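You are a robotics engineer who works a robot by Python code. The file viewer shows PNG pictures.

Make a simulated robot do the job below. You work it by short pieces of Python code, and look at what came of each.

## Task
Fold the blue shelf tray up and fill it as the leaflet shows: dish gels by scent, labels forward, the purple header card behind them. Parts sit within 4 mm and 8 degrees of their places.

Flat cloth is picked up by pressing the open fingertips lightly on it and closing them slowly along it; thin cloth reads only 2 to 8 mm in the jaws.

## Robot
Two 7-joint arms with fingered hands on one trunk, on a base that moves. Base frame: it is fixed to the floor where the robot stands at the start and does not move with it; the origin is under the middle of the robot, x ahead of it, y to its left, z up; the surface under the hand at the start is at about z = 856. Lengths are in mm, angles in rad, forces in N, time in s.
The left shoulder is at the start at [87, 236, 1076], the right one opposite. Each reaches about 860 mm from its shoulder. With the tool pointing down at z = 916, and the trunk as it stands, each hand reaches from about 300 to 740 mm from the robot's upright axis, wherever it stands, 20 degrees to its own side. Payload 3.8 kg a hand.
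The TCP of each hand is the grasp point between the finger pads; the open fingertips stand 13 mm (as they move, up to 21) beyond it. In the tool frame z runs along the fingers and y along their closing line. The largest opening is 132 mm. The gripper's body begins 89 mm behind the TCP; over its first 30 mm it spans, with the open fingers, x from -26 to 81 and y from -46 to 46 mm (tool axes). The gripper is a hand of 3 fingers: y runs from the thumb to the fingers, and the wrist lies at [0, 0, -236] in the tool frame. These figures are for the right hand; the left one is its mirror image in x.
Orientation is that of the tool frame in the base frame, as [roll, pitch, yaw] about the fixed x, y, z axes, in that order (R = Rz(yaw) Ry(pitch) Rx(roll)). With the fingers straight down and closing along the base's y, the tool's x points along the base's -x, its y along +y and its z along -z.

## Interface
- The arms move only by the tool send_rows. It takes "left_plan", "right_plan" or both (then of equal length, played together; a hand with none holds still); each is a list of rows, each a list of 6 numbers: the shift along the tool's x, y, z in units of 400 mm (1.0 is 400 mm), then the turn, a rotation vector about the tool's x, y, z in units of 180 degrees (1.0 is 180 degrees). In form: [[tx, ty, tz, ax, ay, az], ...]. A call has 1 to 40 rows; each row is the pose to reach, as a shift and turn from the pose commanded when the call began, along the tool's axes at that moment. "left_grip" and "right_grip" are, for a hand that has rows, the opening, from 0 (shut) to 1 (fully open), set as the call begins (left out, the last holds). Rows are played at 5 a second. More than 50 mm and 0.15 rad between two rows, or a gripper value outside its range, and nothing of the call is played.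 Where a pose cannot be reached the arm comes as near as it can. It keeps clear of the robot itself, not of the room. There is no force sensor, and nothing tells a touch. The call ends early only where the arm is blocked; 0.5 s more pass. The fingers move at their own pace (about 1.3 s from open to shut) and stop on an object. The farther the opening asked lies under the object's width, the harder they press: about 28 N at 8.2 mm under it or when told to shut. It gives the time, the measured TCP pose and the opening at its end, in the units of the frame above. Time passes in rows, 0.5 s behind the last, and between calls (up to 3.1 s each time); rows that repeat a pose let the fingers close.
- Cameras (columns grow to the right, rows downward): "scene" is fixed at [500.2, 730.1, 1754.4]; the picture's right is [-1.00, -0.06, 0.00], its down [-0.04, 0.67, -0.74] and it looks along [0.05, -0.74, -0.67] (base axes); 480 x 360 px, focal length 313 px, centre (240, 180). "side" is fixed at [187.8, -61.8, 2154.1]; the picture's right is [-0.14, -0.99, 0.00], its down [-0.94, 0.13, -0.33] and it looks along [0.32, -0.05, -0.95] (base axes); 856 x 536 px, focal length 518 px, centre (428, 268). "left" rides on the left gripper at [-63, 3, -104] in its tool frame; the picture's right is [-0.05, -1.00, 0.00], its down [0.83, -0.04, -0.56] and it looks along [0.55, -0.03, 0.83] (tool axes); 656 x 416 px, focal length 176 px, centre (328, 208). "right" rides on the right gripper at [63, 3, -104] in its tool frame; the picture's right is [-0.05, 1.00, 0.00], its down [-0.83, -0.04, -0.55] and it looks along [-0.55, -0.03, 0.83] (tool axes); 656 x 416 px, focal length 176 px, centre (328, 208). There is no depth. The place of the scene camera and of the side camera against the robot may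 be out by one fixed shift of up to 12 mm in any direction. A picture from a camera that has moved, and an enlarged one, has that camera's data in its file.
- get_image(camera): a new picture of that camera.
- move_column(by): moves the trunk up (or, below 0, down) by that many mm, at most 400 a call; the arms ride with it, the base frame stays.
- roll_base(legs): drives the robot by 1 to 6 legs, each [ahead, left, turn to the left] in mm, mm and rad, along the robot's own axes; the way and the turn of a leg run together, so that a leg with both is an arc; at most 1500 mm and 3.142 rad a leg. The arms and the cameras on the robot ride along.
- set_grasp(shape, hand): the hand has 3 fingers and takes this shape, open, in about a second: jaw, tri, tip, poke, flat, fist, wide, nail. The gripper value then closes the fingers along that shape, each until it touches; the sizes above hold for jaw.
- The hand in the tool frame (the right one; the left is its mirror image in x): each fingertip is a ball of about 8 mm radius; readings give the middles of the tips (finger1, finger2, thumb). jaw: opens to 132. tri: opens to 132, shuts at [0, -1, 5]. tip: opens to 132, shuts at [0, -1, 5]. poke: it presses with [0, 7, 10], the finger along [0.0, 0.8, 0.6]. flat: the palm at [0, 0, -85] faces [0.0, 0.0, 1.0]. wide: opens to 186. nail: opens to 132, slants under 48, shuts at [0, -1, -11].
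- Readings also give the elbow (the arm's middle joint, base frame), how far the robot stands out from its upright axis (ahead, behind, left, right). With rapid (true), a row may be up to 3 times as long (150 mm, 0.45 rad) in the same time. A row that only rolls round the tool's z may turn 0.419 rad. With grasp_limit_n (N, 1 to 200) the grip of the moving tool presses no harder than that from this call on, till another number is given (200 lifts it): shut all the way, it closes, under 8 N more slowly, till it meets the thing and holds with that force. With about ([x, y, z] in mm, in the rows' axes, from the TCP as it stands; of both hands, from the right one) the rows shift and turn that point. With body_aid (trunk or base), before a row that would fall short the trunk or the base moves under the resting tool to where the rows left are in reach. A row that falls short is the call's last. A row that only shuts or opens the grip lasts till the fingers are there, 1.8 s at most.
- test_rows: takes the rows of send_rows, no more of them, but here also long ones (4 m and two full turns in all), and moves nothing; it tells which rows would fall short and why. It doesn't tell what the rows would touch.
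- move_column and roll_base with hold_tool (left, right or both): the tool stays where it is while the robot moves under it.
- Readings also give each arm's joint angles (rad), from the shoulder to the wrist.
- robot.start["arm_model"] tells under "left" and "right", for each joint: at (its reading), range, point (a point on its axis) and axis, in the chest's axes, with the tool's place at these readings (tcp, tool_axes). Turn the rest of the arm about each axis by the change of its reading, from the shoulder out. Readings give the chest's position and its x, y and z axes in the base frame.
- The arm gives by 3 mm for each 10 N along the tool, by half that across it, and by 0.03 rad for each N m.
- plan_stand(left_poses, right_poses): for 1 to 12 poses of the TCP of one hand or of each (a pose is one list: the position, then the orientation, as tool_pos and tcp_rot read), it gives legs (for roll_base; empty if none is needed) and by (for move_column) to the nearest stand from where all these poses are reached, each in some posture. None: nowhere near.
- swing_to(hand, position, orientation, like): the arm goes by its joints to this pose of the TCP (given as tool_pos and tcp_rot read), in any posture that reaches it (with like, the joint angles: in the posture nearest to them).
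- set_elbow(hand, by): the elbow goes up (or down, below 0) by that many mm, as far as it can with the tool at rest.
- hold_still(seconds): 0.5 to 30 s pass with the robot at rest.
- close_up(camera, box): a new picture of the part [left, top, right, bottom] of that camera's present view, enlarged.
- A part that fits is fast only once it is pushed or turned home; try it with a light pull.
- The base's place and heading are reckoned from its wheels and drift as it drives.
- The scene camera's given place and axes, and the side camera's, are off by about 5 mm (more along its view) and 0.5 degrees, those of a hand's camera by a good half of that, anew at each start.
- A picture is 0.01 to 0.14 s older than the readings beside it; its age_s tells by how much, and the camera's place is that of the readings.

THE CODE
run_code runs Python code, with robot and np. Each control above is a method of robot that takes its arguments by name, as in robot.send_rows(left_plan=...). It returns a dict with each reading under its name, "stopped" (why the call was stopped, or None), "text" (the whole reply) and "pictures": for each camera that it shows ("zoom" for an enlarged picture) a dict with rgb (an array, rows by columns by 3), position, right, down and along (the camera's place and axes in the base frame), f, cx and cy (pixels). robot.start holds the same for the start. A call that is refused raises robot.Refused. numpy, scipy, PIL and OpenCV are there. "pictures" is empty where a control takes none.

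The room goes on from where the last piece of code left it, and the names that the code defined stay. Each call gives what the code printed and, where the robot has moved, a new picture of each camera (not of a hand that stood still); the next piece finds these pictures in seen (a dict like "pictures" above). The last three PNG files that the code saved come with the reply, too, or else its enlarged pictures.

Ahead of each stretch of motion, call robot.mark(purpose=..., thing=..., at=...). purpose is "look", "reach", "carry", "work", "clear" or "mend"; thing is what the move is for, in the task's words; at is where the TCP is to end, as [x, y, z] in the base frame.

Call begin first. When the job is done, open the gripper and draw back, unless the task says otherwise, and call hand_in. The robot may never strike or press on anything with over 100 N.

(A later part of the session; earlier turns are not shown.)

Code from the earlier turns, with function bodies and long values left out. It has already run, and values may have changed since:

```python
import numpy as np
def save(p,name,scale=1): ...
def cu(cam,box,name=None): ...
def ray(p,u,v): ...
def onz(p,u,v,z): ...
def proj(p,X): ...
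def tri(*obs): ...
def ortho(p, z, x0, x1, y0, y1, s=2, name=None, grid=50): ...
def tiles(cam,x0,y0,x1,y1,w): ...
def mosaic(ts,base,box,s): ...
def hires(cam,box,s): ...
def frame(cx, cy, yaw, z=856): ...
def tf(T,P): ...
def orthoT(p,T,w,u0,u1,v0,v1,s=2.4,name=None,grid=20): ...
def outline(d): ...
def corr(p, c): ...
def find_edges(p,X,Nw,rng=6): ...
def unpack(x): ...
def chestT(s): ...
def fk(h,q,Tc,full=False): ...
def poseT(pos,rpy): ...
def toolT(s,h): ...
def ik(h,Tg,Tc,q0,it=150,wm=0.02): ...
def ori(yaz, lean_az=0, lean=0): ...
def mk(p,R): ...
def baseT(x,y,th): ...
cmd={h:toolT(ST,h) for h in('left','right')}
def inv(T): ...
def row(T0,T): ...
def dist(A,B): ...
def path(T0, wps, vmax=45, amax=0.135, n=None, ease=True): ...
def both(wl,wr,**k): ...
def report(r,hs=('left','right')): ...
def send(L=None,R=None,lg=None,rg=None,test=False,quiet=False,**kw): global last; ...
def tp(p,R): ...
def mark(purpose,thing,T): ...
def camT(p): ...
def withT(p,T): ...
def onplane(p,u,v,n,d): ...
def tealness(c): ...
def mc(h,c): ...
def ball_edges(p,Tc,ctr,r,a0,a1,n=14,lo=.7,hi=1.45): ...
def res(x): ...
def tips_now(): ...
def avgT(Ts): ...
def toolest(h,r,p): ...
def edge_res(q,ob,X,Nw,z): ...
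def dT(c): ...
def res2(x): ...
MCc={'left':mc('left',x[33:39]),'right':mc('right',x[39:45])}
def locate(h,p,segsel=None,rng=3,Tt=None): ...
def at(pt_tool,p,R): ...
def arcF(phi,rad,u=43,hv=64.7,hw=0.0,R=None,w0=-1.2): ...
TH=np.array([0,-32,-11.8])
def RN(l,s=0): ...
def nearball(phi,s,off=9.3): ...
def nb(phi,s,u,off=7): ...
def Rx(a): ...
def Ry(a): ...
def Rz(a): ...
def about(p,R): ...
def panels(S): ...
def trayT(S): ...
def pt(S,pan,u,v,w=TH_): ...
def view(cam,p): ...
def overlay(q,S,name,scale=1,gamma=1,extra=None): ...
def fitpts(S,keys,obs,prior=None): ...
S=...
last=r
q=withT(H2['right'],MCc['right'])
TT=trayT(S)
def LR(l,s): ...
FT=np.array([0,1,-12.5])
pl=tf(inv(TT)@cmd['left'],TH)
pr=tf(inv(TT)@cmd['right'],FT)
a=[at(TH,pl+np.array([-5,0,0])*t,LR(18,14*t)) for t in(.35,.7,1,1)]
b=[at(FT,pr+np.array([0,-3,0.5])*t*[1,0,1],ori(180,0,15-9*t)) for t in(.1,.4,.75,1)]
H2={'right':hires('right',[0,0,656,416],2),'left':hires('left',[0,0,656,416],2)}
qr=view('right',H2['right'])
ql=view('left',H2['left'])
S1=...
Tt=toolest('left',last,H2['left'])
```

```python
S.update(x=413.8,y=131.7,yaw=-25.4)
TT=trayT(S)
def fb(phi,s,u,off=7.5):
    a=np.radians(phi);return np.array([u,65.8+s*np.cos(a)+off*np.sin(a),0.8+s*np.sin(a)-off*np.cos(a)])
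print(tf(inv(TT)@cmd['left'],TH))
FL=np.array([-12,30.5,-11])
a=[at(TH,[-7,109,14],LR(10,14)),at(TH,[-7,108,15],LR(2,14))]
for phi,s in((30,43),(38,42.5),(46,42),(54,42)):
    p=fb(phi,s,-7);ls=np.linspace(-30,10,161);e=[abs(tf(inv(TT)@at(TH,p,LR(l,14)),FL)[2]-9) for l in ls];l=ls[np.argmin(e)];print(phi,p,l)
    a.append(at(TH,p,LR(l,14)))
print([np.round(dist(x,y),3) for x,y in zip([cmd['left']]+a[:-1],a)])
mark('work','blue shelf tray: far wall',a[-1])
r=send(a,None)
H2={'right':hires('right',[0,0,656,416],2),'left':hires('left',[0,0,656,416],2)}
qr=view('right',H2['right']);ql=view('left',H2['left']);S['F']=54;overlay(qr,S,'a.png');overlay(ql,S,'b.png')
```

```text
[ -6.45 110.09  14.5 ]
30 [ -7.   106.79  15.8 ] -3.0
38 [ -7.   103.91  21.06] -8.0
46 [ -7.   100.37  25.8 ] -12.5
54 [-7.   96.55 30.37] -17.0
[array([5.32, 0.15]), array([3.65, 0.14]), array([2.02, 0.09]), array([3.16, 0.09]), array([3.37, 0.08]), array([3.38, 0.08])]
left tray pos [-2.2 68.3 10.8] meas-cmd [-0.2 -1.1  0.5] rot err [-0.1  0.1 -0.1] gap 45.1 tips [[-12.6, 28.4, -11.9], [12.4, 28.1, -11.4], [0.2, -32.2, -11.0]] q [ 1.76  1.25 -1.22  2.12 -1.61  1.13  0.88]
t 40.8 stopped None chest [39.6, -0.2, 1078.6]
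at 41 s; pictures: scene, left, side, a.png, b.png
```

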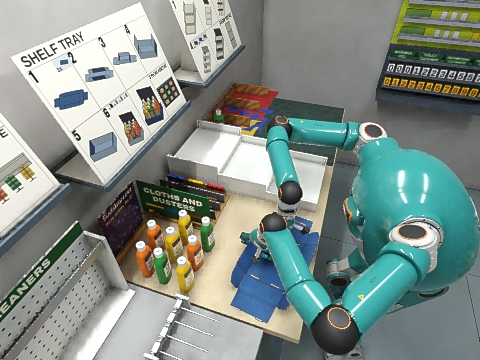

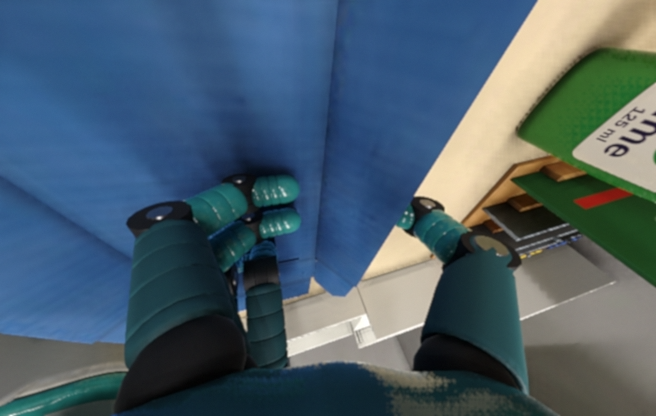

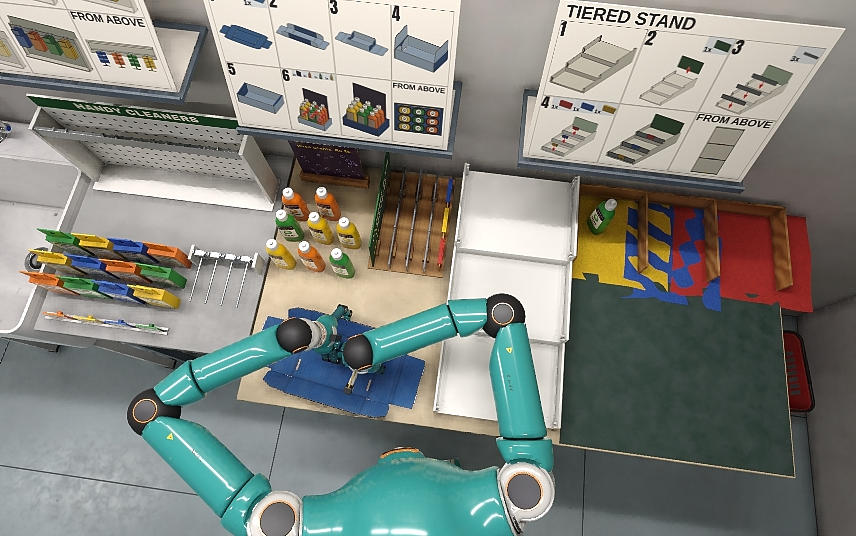

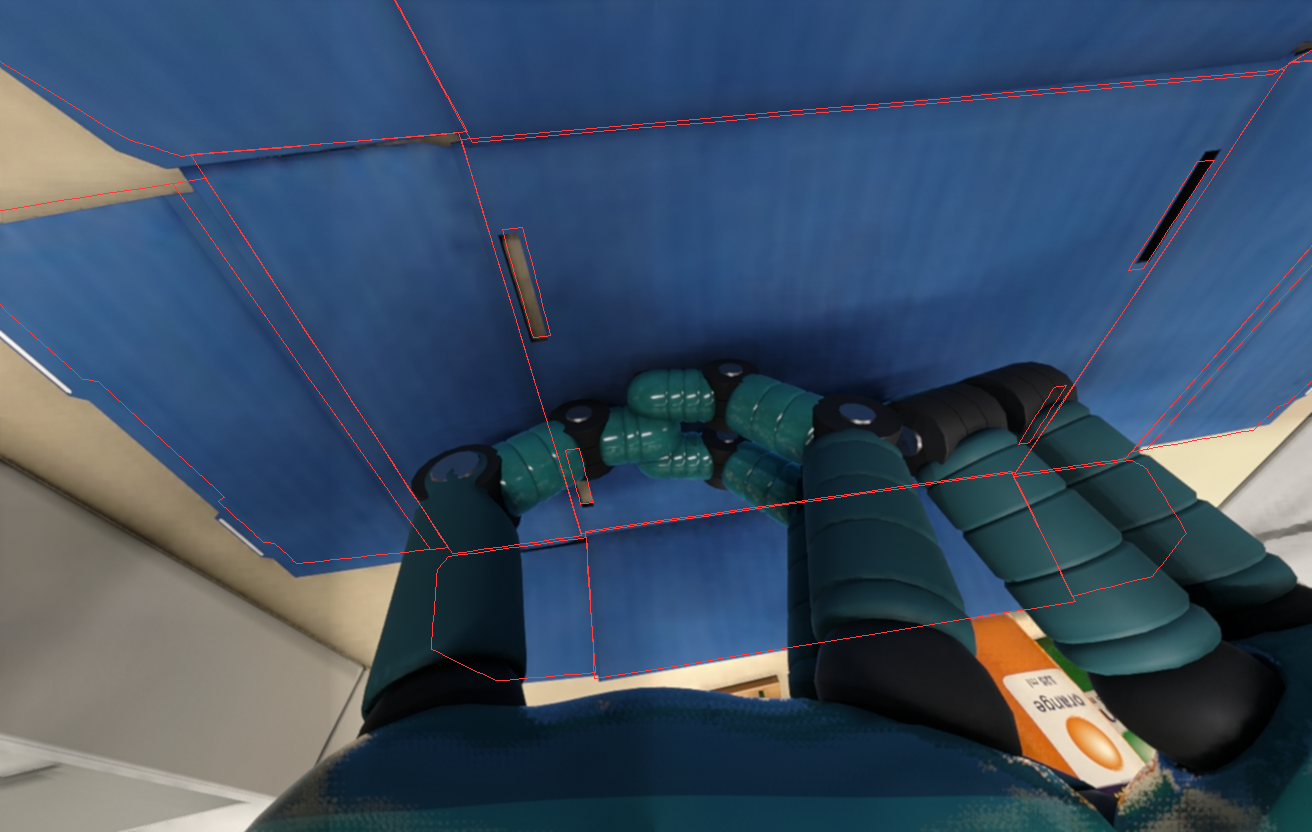

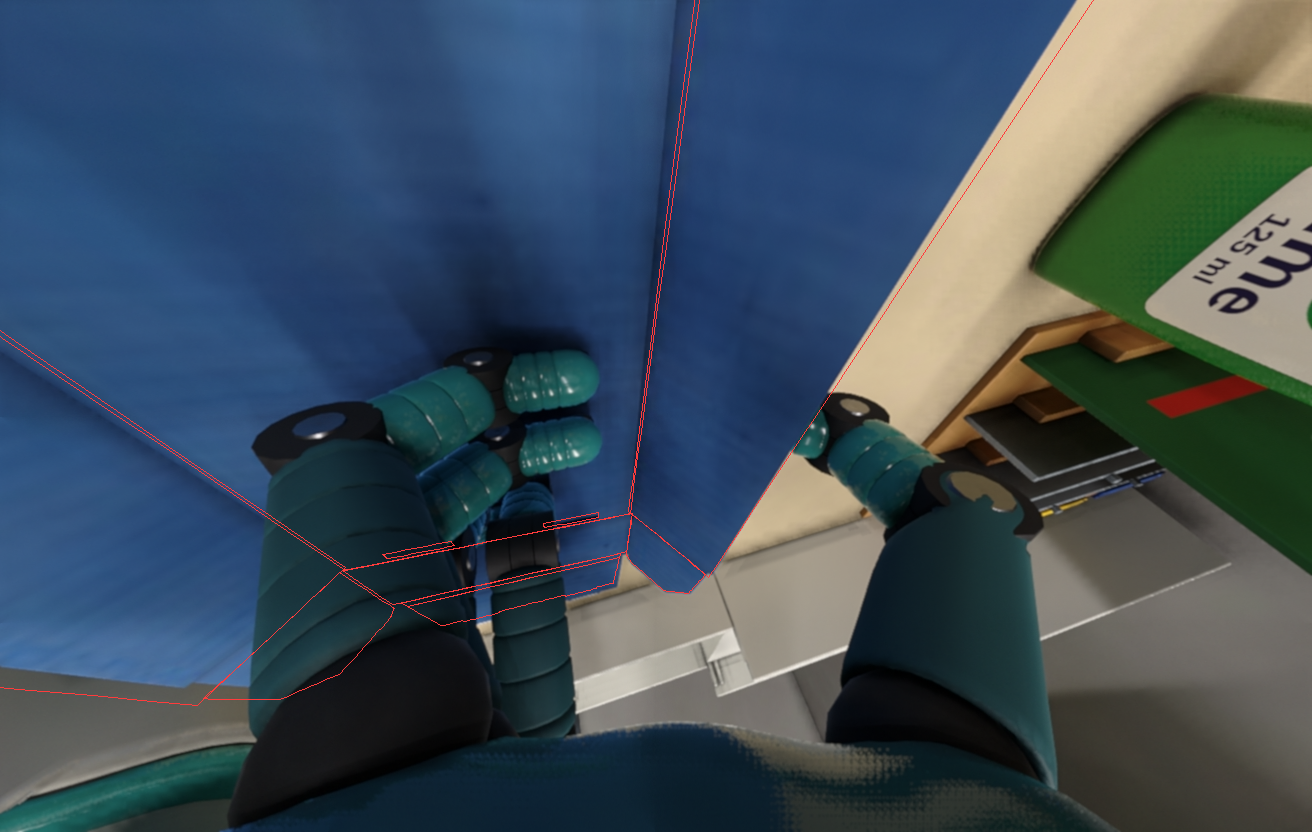

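```python
S=fitpts(dict(S,F=54),['x','y','yaw','F','N'],[(qr,'base',(94.3,-48.3),(502,235)),(qr,'base',(94.3,-20.8),(533,342)),(qr,'base',(94.3,48.3),(582,506)),(qr,'base',(-89.4,-48.3),(1205,151)),(qr,'base',(-89.4,-20.8),(1137,264)),(qr,'R3',(209.2,59.8),(297,577)),
 (qr,'F',(95.5,118.4),(598,677)),(ql,'F',(95.5,118.4),(712,574)),(ql,'eRF',(156.4,100.6),(667,591)),(ql,'N',(95.5,-118.4),(184,688))])
TT=trayT(S)
pr=tf(inv(TT)@cmd['right'],FT);print(pr)
HR=ori(180,0,6)
b=[at(FT,p,HR) for p in([pr[0],pr[1],9],[pr[0]-1,pr[1]-5,13],[57,-13,13],[57,-14,7],[57,-14,2])]
a=[cmd['left']]*5
for phi,s,l,u in((62,42,-15,-9),(74,42,-11,-12),(88,42,-7,-15),(102,42,-3,-17),(116,42,0,-18),(129,42,0,-18),(139,42,0,-18),(142,42,0,-18)):
    a.append(at(TH,fb(phi,s,u,off=8.5 if phi<110 else 10),LR(l,14)))
mark('work','blue shelf tray: far wall',a[-1])
r=send(a,b)
H2={'right':hires('right',[0,0,656,416],2),'left':hires('left',[0,0,656,416],2)}
qr=view('right',H2['right']);ql=view('left',H2['left']);S['F']=142;overlay(qr,S,'a.png');overlay(ql,S,'b.png')
```

```text
{'x': 413.31, 'y': 131.96, 'yaw': -24.54, 'N': 38.23, 'F': 53.47} res [0.3 0.4 0.5 0.6 1.  3.7 0.8 0.5 1.2 1. ]
[63.08  9.22  0.83]
left tray pos [-14.6   8.4  27.8] meas-cmd [0.5 1.5 4.7] rot err [ 0.6 -0.  -0.1] gap 47.7 tips [[-12.2, 31.5, -11.4], [11.3, 31.1, -11.1], [0.1, -33.5, -11.3]] q [ 1.82  1.3  -1.23  2.08 -1.31  1.35  0.75]
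right tray pos [ 56.6 -15.9  -3.8] meas-cmd [-0.1 -1.9  6.7] rot err [0.2 0.3 0.2] gap 0.0 tips [[12.5, 0.1, -13.5], [-11.5, 0.3, -14.3], [0.1, -1.2, -16.1]] q [ 2.09  0.53 -1.42  1.9   1.56 -1.36  0.68]
t 43.9 stopped None chest [37.8, -0.7, 1077.9]
at 44 s; pictures: scene, right, left, side, a.png, b.png
```

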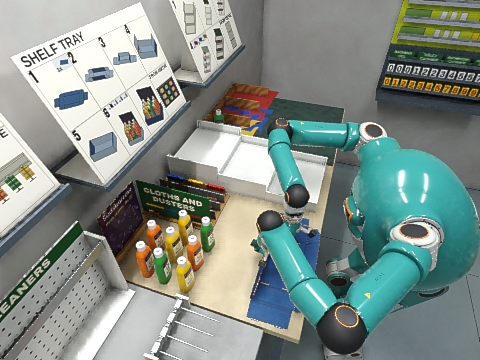

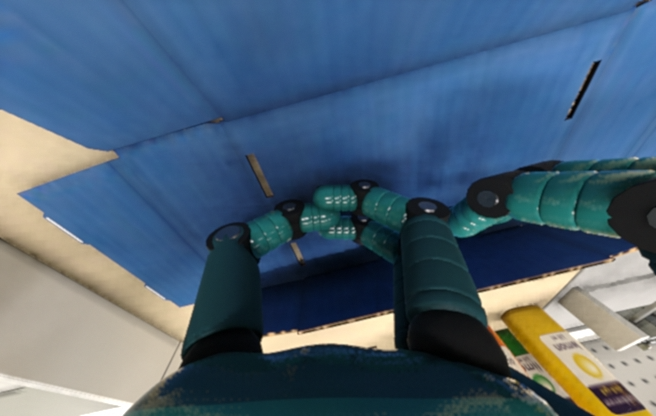

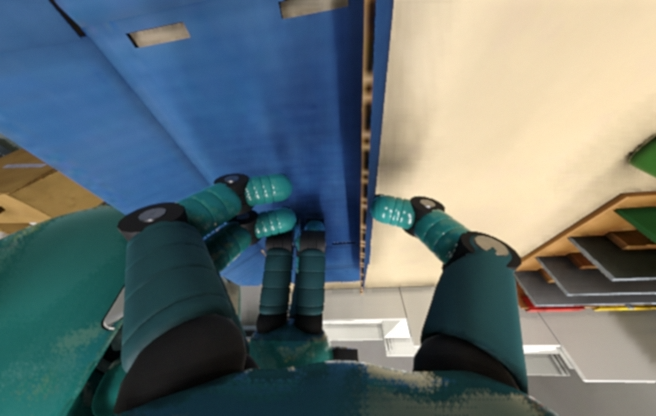

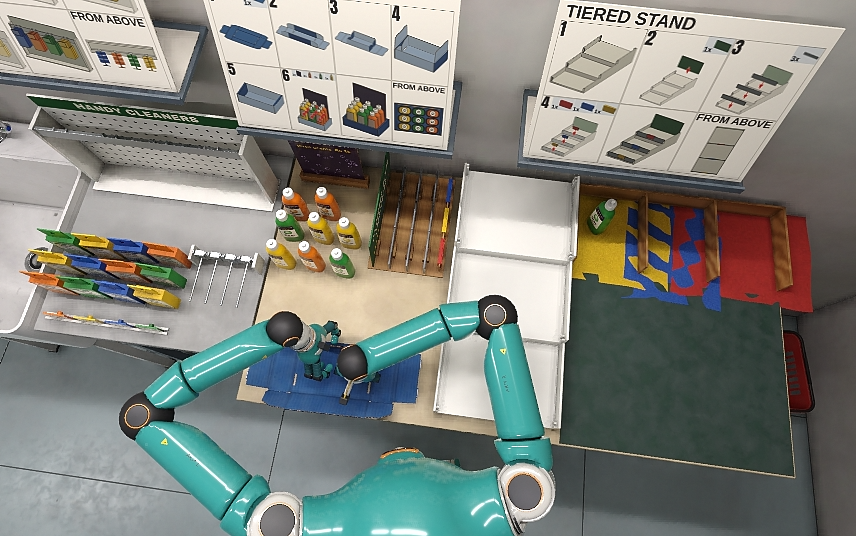

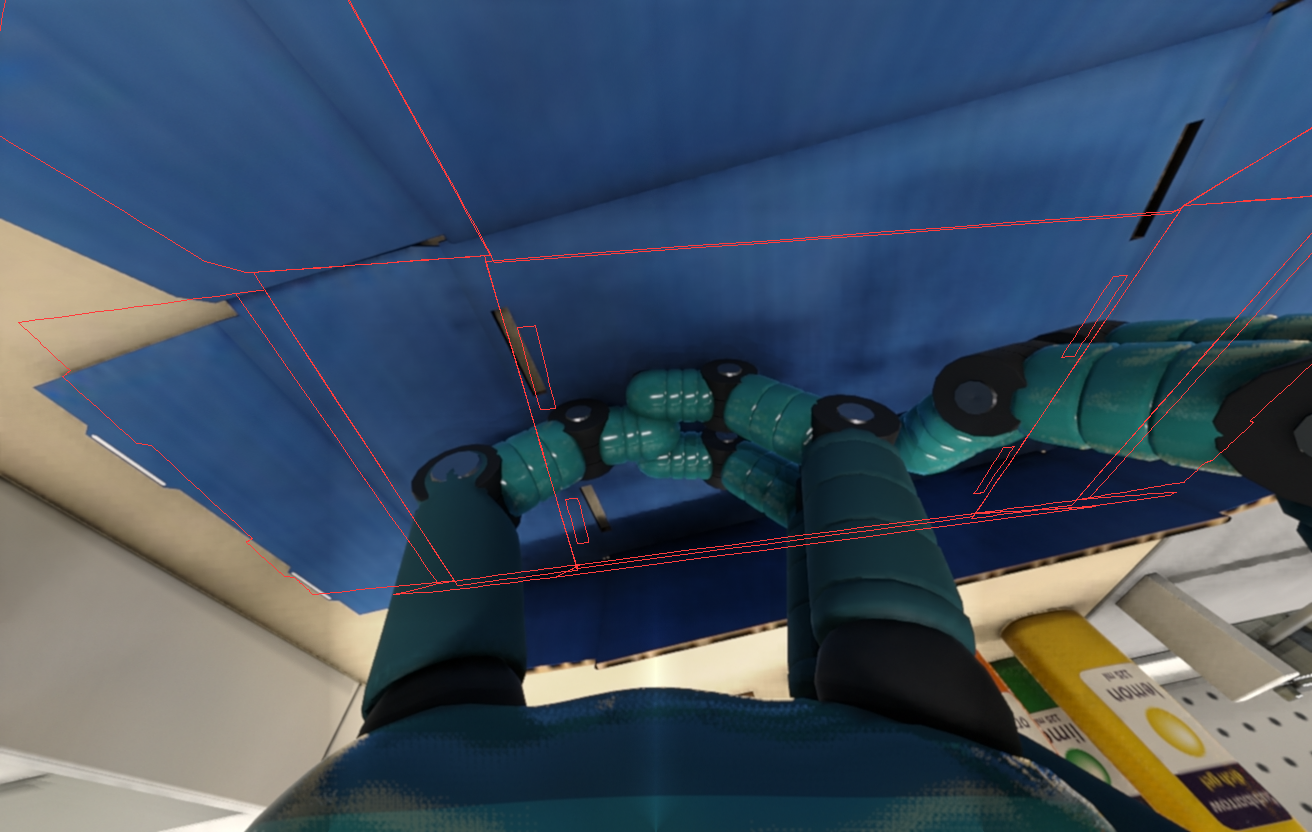

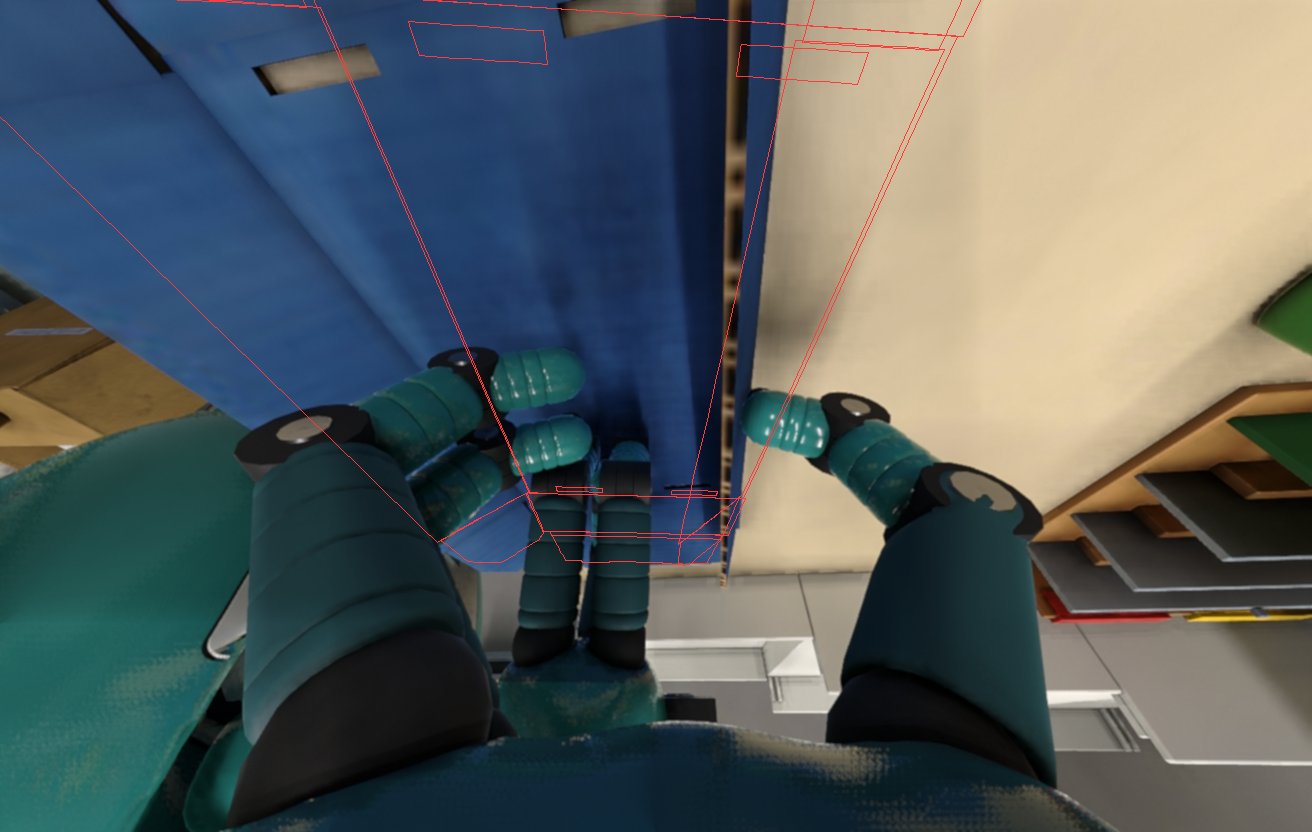

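```python
S=fitpts(dict(S,F=100,yaw=-14,x=395,y=135),['x','y','yaw','F','N'],[(qr,'base',(94.3,-48.3),(491,312)),(qr,'base',(89.4,-20.8),(546,393)),(qr,'base',(94.3,20.8),(580,487)),(qr,'base',(89.4,48.3),(612,529)),(qr,'base',(-89.4,-48.3),(1186,122)),(qr,'base',(-89.4,-20.8),(1129,240)),(qr,'R3',(209.2,59.8),(360,615)),(qr,'R3',(209.2,-59.8),(35,387)),
 (qr,'F',(95.5,118.4),(596,664)),(qr,'F',(-95.5,118.4),(1224,519)),(ql,'base',(-89.4,-48.3),(271,96)),(ql,'base',(-89.4,-20.8),(381,74)),(ql,'base',(-89.4,20.8),(565,38))],prior={'N':.1})
TT=trayT(S)
zs=cu('side',[225,290,445,430]);overlay(view('side',zs),S,'a.png')
zc=cu('scene',[205,215,335,345]);overlay(view('scene',zc),S,'b.png',2)
for h in cmd: print(h,(inv(TT)@cmd[h]).round(2))
```

```text
{'x': 393.69, 'y': 142.3, 'yaw': -14.45, 'N': 38.23, 'F': 106.89} res [0.  0.8 0.4 0.4 0.8 0.9 3.5 3.  0.1 0.1 0.4 0.5 1. ]
left [[ 0.96 -0.18  0.24 -8.59]
 [-0.17 -0.98 -0.04 30.99]
 [ 0.24  0.   -0.97 23.09]
 [ 0.    0.    0.    1.  ]]
right [[ -0.18  -0.98  -0.1   58.48]
 [ -0.98   0.17   0.02  -2.14]
 [  0.     0.1   -0.99 -10.54]
 [  0.     0.     0.     1.  ]]
at 44 s; pictures: a.png, b.png
```

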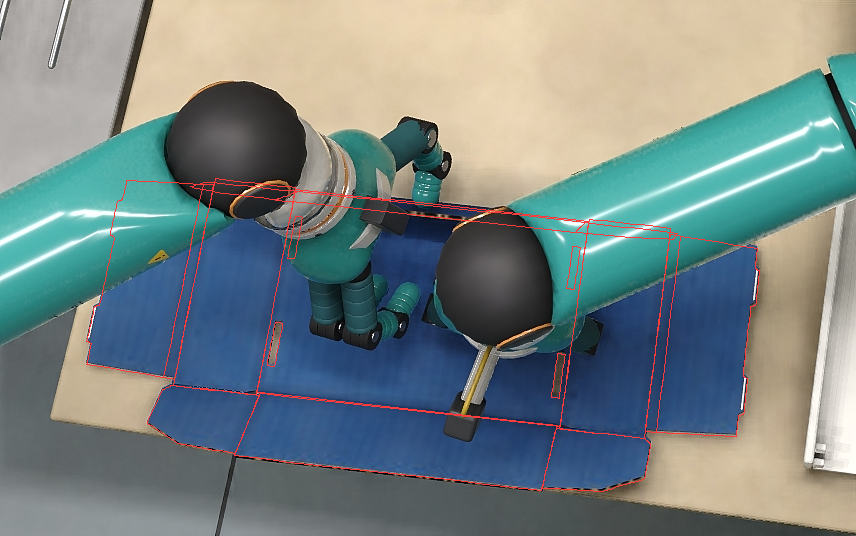

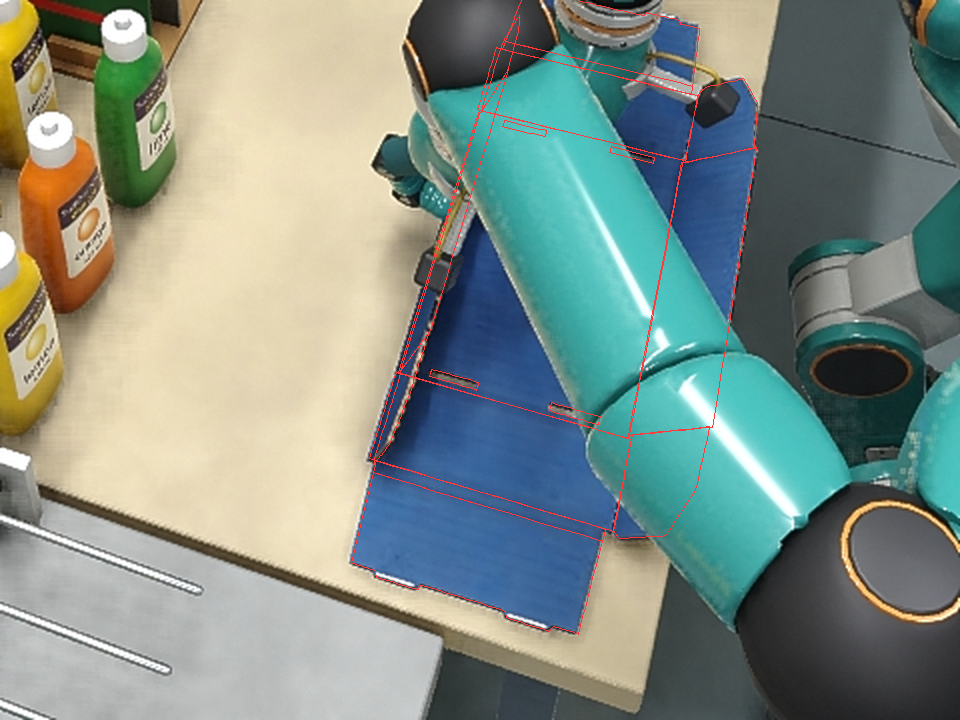

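```python
a=path(cmd['left'],[tp([-18,34,44],LR(6,14))],vmax=12)
mark('reach','blue shelf tray: both long walls',tp([-18,0,30],LR(0,14)))
r=send(a,None)
r=robot.set_grasp(shape='wide',hand='left');last=r;report(r)
H2={'right':hires('right',[0,0,656,416],2),'left':hires('left',[0,0,656,416],2)}
qr=view('right',H2['right']);ql=view('left',H2['left']);S['F']=50;overlay(qr,S,'a.png');overlay(ql,S,'b.png')
print(tf(inv(cmd['left']),tips_now()['left']))
```

```text
left tray pos [-17.8  33.4  45.9] meas-cmd [ 0.2 -0.6  1.9] rot err [ 0.2 -0.3 -0.1] gap 48.0 tips [[-12.2, 31.5, -11.4], [11.3, 31.1, -11.1], [0.0, -31.2, -9.5]] q [ 1.85  1.29 -1.22  2.   -1.21  1.43  0.85]
t 45.2 stopped None chest [37.9, -0.5, 1077.9]
left tray pos [-18.1  32.2  45.1] meas-cmd [-0.1 -1.8  1.1] rot err [ 0.2 -0.2 -0.1] gap 181.0 tips [[-11.2, 98.5, -9.7], [12.2, 99.4, -10.3], [-0.1, -99.0, -14.0]] q [ 1.85  1.29 -1.23  2.   -1.21  1.43  0.86]
right tray pos [57.9 -3.9 -3.9] meas-cmd [-0.6 -1.7  6.6] rot err [0.3 0.3 0.2] gap 0.0 tips [[12.5, 0.1, -13.5], [-11.5, 0.3, -14.3], [0.1, -1.2, -16.1]] q [ 2.09  0.53 -1.42  1.9   1.56 -1.36  0.68]
t 46.1 stopped None chest [37.7, -0.4, 1077.9]
[[-11.81 100.99 -10.27]
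 [ 12.23 100.01  -9.53]
 [  0.6  -97.92 -14.6 ]]
at 46 s; pictures: scene, left, side, a.png, b.png
```

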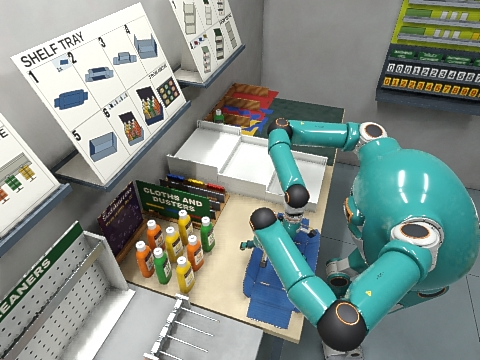

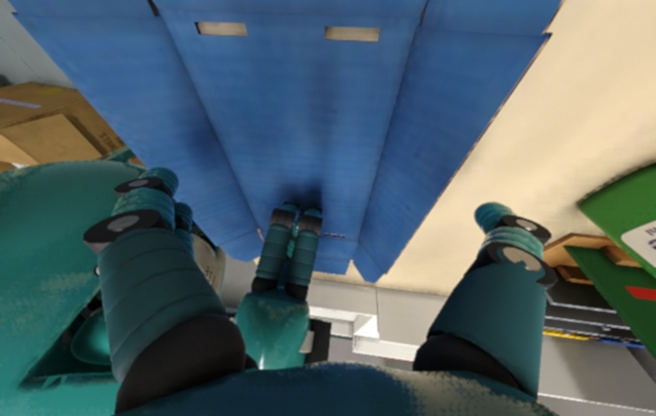

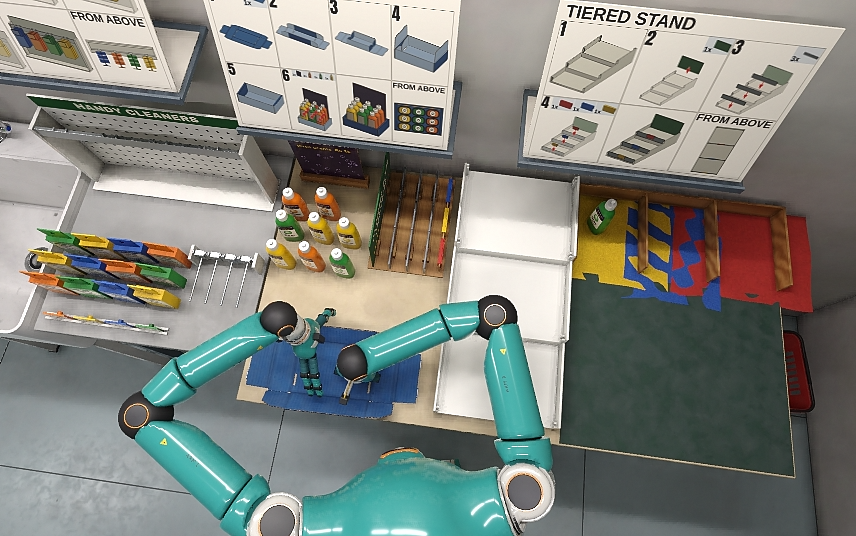

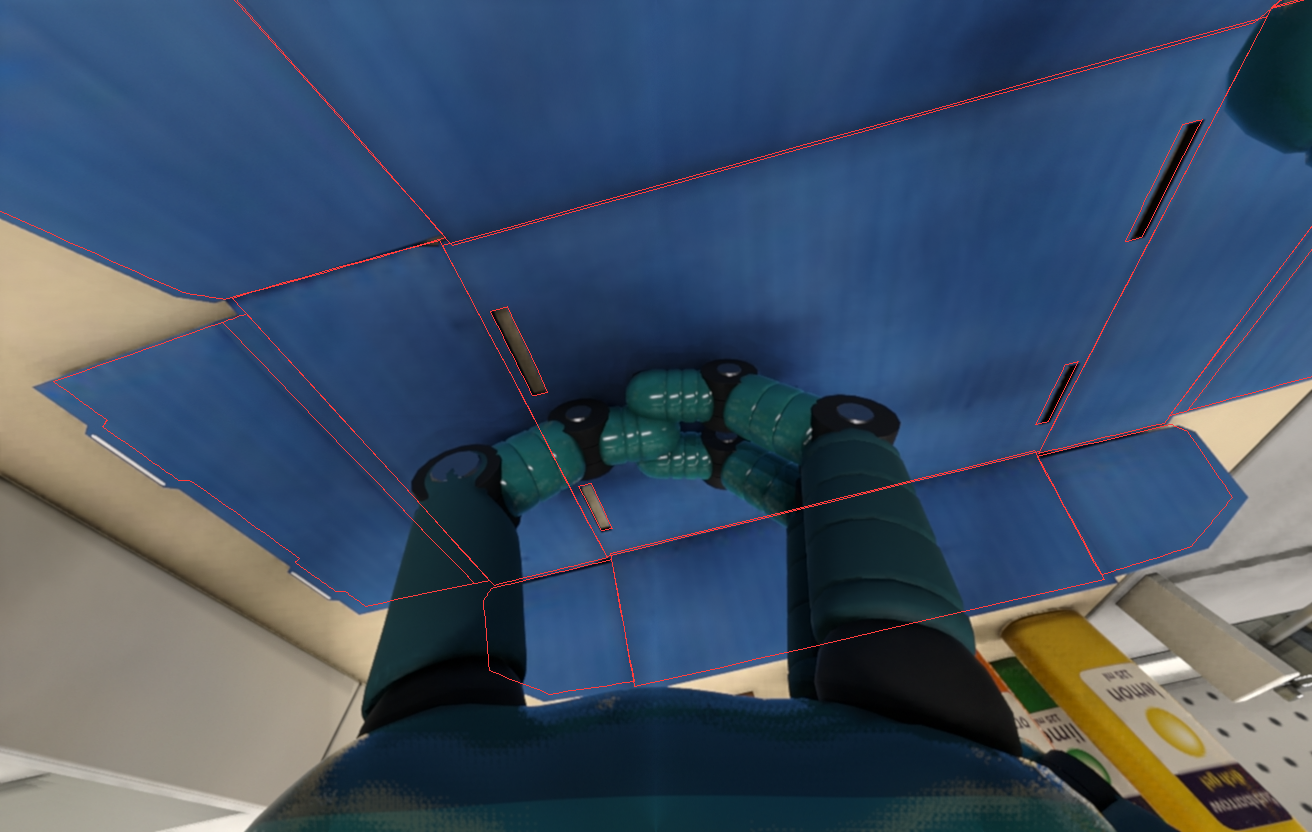

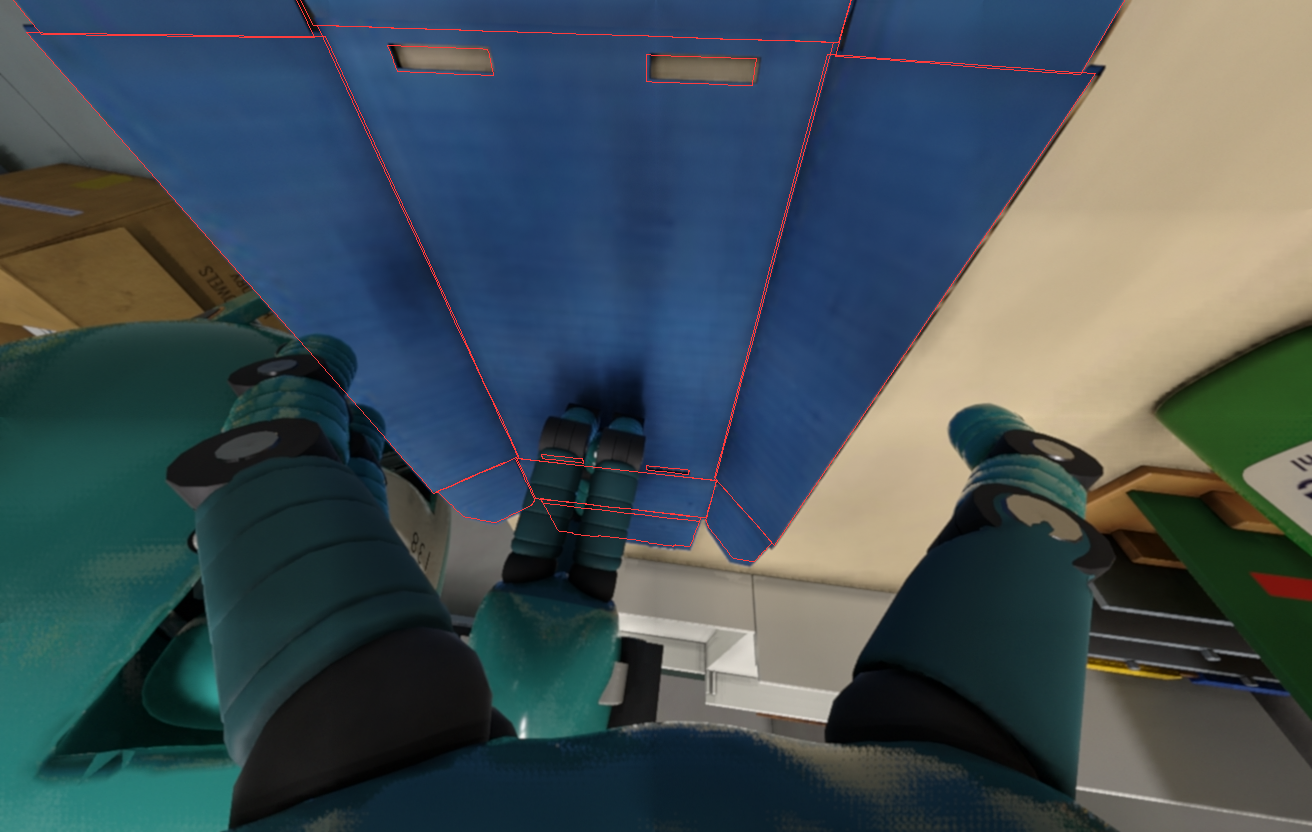

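```python
S=fitpts(S,['x','y','yaw','F','N','R1'],[(qr,'base',(94.3,-48.3),(491,312)),(qr,'base',(89.4,-20.8),(546,393)),(qr,'base',(89.4,48.3),(612,529)),(qr,'base',(-89.4,-48.3),(1186,122)),(qr,'base',(-89.4,-20.8),(1129,240)),(qr,'R3',(209.2,59.8),(360,615)),(qr,'R3',(209.2,-59.8),(35,387)),
 (qr,'eLF',(-156.4,100.6),(1247,497)),(ql,'base',(-89.4,-48.3),(399,70)),(ql,'base',(-89.4,20.8),(650,81)),(ql,'base',(-89.4,48.3),(755,84)),(ql,'F',(-95.5,118.4),(1099,66)),(ql,'N',(-95.5,-118.4),(24,25)),(ql,'eRF',(156.4,100.6),(733,563))])
TT=trayT(S)
q=withT(H2['left'],MCc['left'])
for n,uv,xx in(('f DIP',(276,367),-21),('f PIP',(246,446),-22),('t DIP',(1053,450),-10),('t PIP',(1041,516),-11)):
    print(n,onplane(q,*uv,[1,0,0],xx))
```

```text
{'x': 394.03, 'y': 142.58, 'yaw': -14.48, 'N': 36.73, 'F': 54.52, 'R1': 2.0} res [0.3 1.  0.6 0.8 0.8 0.5 0.5 0.9 0.3 0.6 0.4 1.1 0.7 2.5]
f DIP [-21.    86.14 -31.44]
f PIP [-22.    66.18 -58.66]
t DIP [-10.   -91.95 -34.84]
t PIP [-11.   -67.8  -56.72]
at 46 s; pictures: none, as the robot has not moved
```

```python
FW=np.array([0,100,-10.]);TW=np.array([0,-99,-14.])
a=path(cmd['left'],[at(FW,[-22,-112,52],LR(-9,14)),at(FW,[-22,-126,38],LR(-15,14))],vmax=25,amax=.12,ease=False)
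a+=[at(FW,[-22,v,w],LR(l,14)) for v,w,l in((-126,27,-15),(-123,23,-15),(-117,25,-15),(-110,31,-14),(-102,37,-11),(-94,41,-7),(-88,41,-3),(-87,40,1),(-87,39,3))]
for T in a: print(tf(inv(TT)@T,FW),tf(inv(TT)@T,TW))
mark('work','blue shelf tray: both long walls',a[-1])
r=send(a,None)
H2={'right':hires('right',[0,0,656,416],2),'left':hires('left',[0,0,656,416],2)}
qr=view('right',H2['right']);ql=view('left',H2['left']);S['N']=86;overlay(qr,S,'a.png');overlay(ql,S,'b.png')
```

```text
[-22.28 -83.19  63.27] [-22.68 115.85  64.62]
[-22.09 -99.55  58.62] [-26.86  98.52  77.64]
[ -21.99 -113.94   50.65] [-31.1   81.51  87.18]
[ -22. -126.   38.] [-35.39  65.18  91.72]
[ -22. -126.   27.] [-35.39  65.18  80.72]
[ -22. -123.   23.] [-35.39  68.18  76.72]
[ -22. -117.   25.] [-35.39  74.18  78.72]
[ -22. -110.   31.] [-34.59  82.12  81.48]
[ -22. -102.   37.] [-32.14  92.58  77.65]
[-22. -94.  41.] [-28.83 103.03  68.38]
[-22. -88.  41.] [-25.49 110.52  54.98]
[-22. -87.  40.] [-22.13 112.04  40.51]
[-22. -87.  39.] [-20.45 111.94  32.77]
left tray pos [-17.6   8.8  28.5] meas-cmd [ 0.8 -3.6  4.3] rot err [-0.8  0.1 -0.1] gap 185.5 tips [[-12.5, 105.8, -14.9], [12.3, 103.0, -12.8], [0.1, -102.7, -16.7]] q [ 1.45  1.2  -0.75  2.11 -1.39  1.63  0.98]
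t 49.7 stopped None chest [37.3, -0.4, 1078.1]
at 50 s; pictures: scene, left, side, a.png, b.png
```

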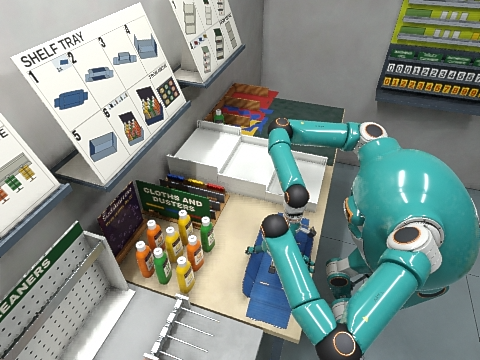

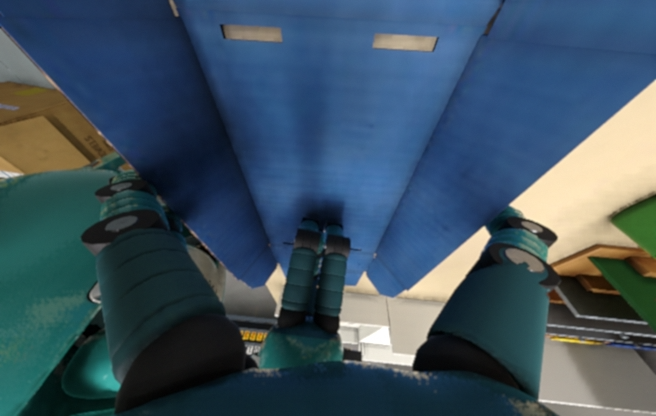

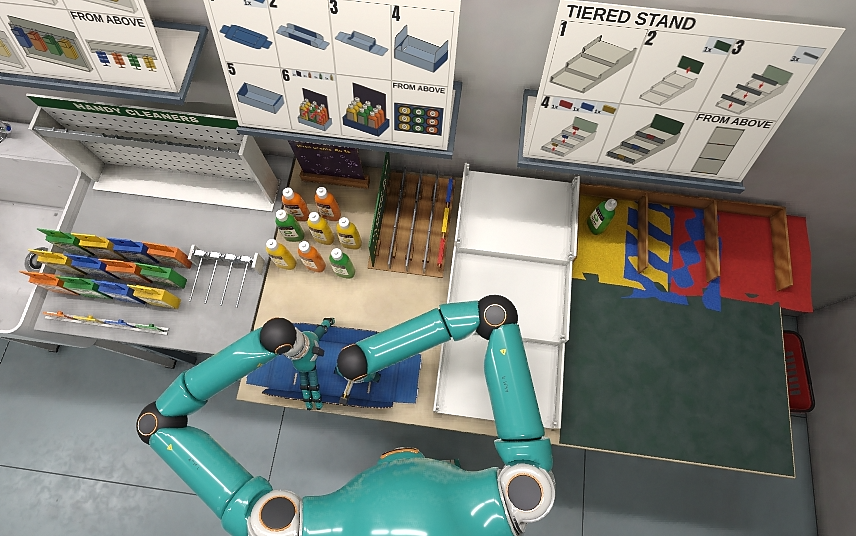

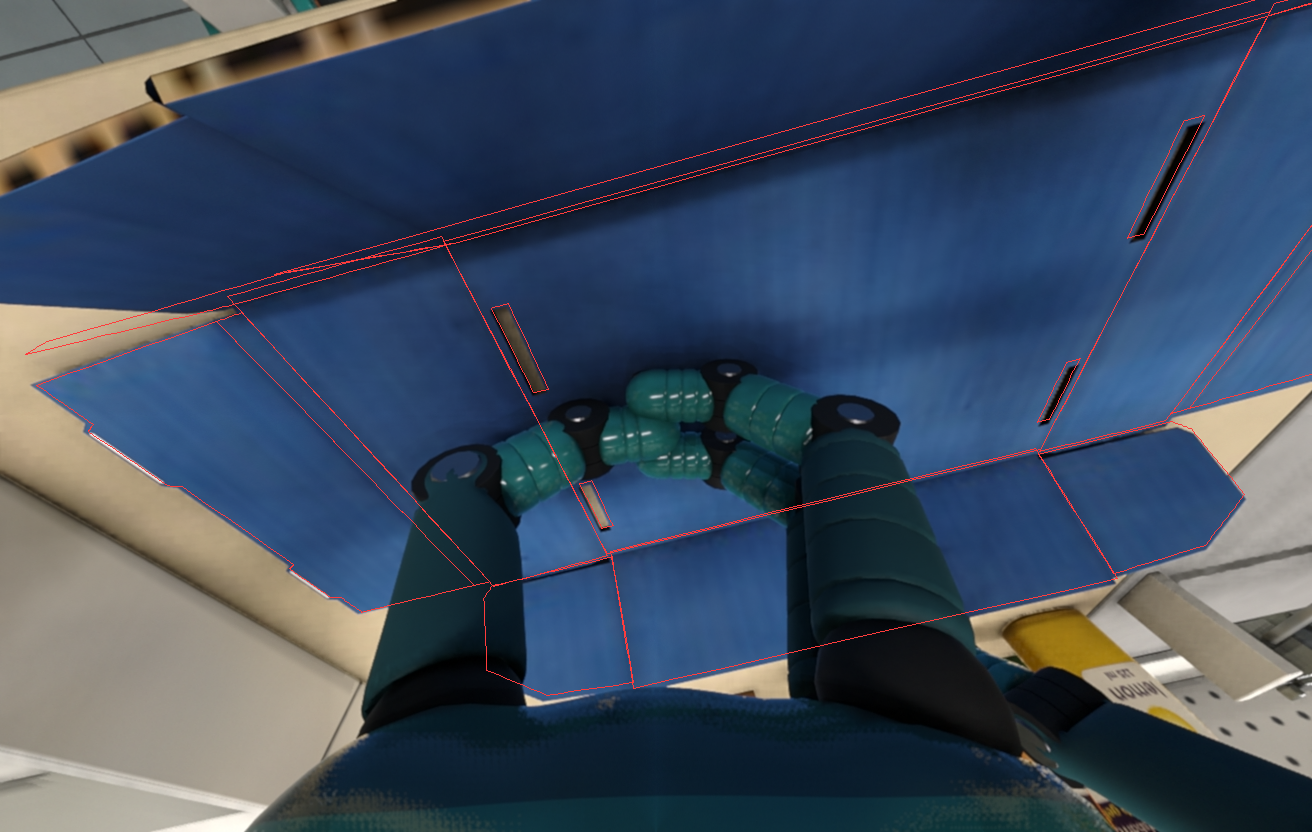

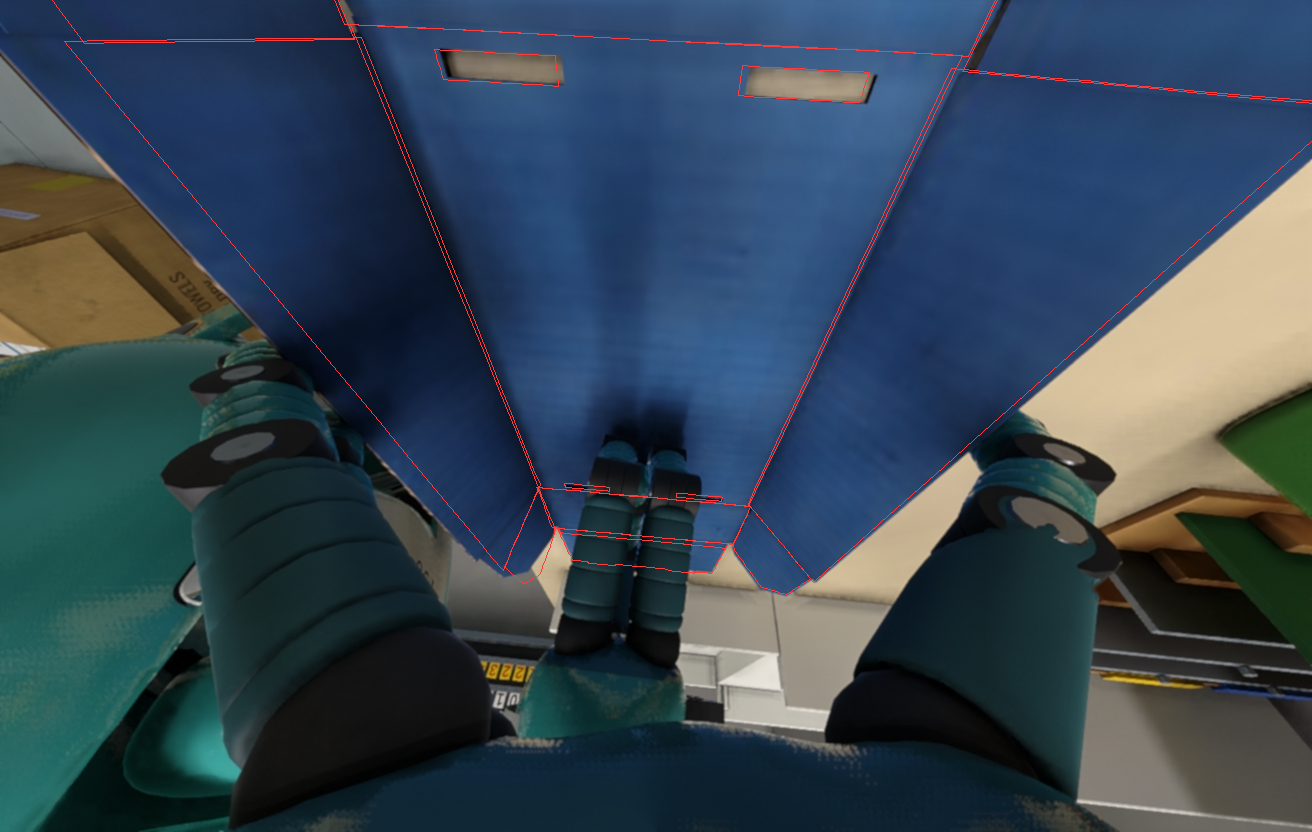

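```python
FW=np.array([0,102,-12.5]);TW=np.array([0,-102,-15.])
Tt=inv(TT)@toolest('left',last,H2['left']);print(tf(Tt,last['left_fingertips']))
cmd['left'][:3,3]+=TT[:3,:3]@[0,-1.3,1.0]
def span(th,fg,u=-20,s=12,TWp=TW,FWp=FW):
    l=np.degrees(np.arctan2(fg[1]-th[1],th[0]-fg[0]))+np.degrees(np.arctan2(FWp[2]-TWp[2],FWp[1]-TWp[1]))
    return at((TWp+FWp)/2,[u,(th[0]+fg[0])/2,(th[1]+fg[1])/2],LR(l,s))
a=[span((111.5,30),(-92,43)),span((105,33),(-99,41)),span((100,36),(-104,39))]
for T in a: print(tf(inv(TT)@T,FW),tf(inv(TT)@T,TW),(inv(TT)@T)[:3,3])
r=send(a,None)
T1=cmd['left'].copy();T1[:3,3]+=TT[:3,:3]@[0,1,9]
r=send([avgT([cmd['left'],T1]),T1],None,lg=168/186)
H2={'right':hires('right',[0,0,656,416],2),'left':hires('left',[0,0,656,416],2)}
qr=view('right',H2['right']);ql=view('left',H2['left']);S['N']=78;S['F']=78;overlay(qr,S,'a.png');overlay(ql,S,'b.png')
```

```text
[[-35.17 -95.37  46.54]
 [-10.55 -92.69  50.3 ]
 [-20.22 112.79  37.62]]
[-21.35 -92.05  42.86] [-18.65 111.55  30.14] [-17.15   8.71  23.09]
[-20.83 -98.93  40.91] [-19.17 104.93  33.09] [-17.14   2.29  23.57]
[ -20.31 -104.     38.97] [-19.69 100.    36.03] [-17.14  -2.37  24.06]
left tray pos [-15.8  -2.7  26.9] meas-cmd [ 1.4 -0.3  2.8] rot err [-0.2 -0.1 -0.2] gap 184.6 tips [[-11.8, 99.9, -10.9], [12.2, 101.9, -12.5], [0.1, -102.7, -16.7]] q [ 1.44  1.23 -0.74  2.19 -1.42  1.62  1.03]
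t 50.8 stopped None chest [37.5, -0.4, 1078.0]
left tray pos [-16.9  -1.5  33.1] meas-cmd [ 0.3 -0.1  0. ] rot err [-0.1  0.  -0.2] gap 179.8 tips [[-12.1, 97.1, -9.0], [12.4, 95.0, -9.0], [0.6, -98.2, -13.5]] q [ 1.45  1.23 -0.74  2.19 -1.41  1.63  1.03]
t 52.4 stopped None chest [37.5, -0.4, 1078.1]
at 52 s; pictures: scene, left, side, a.png, b.png
```

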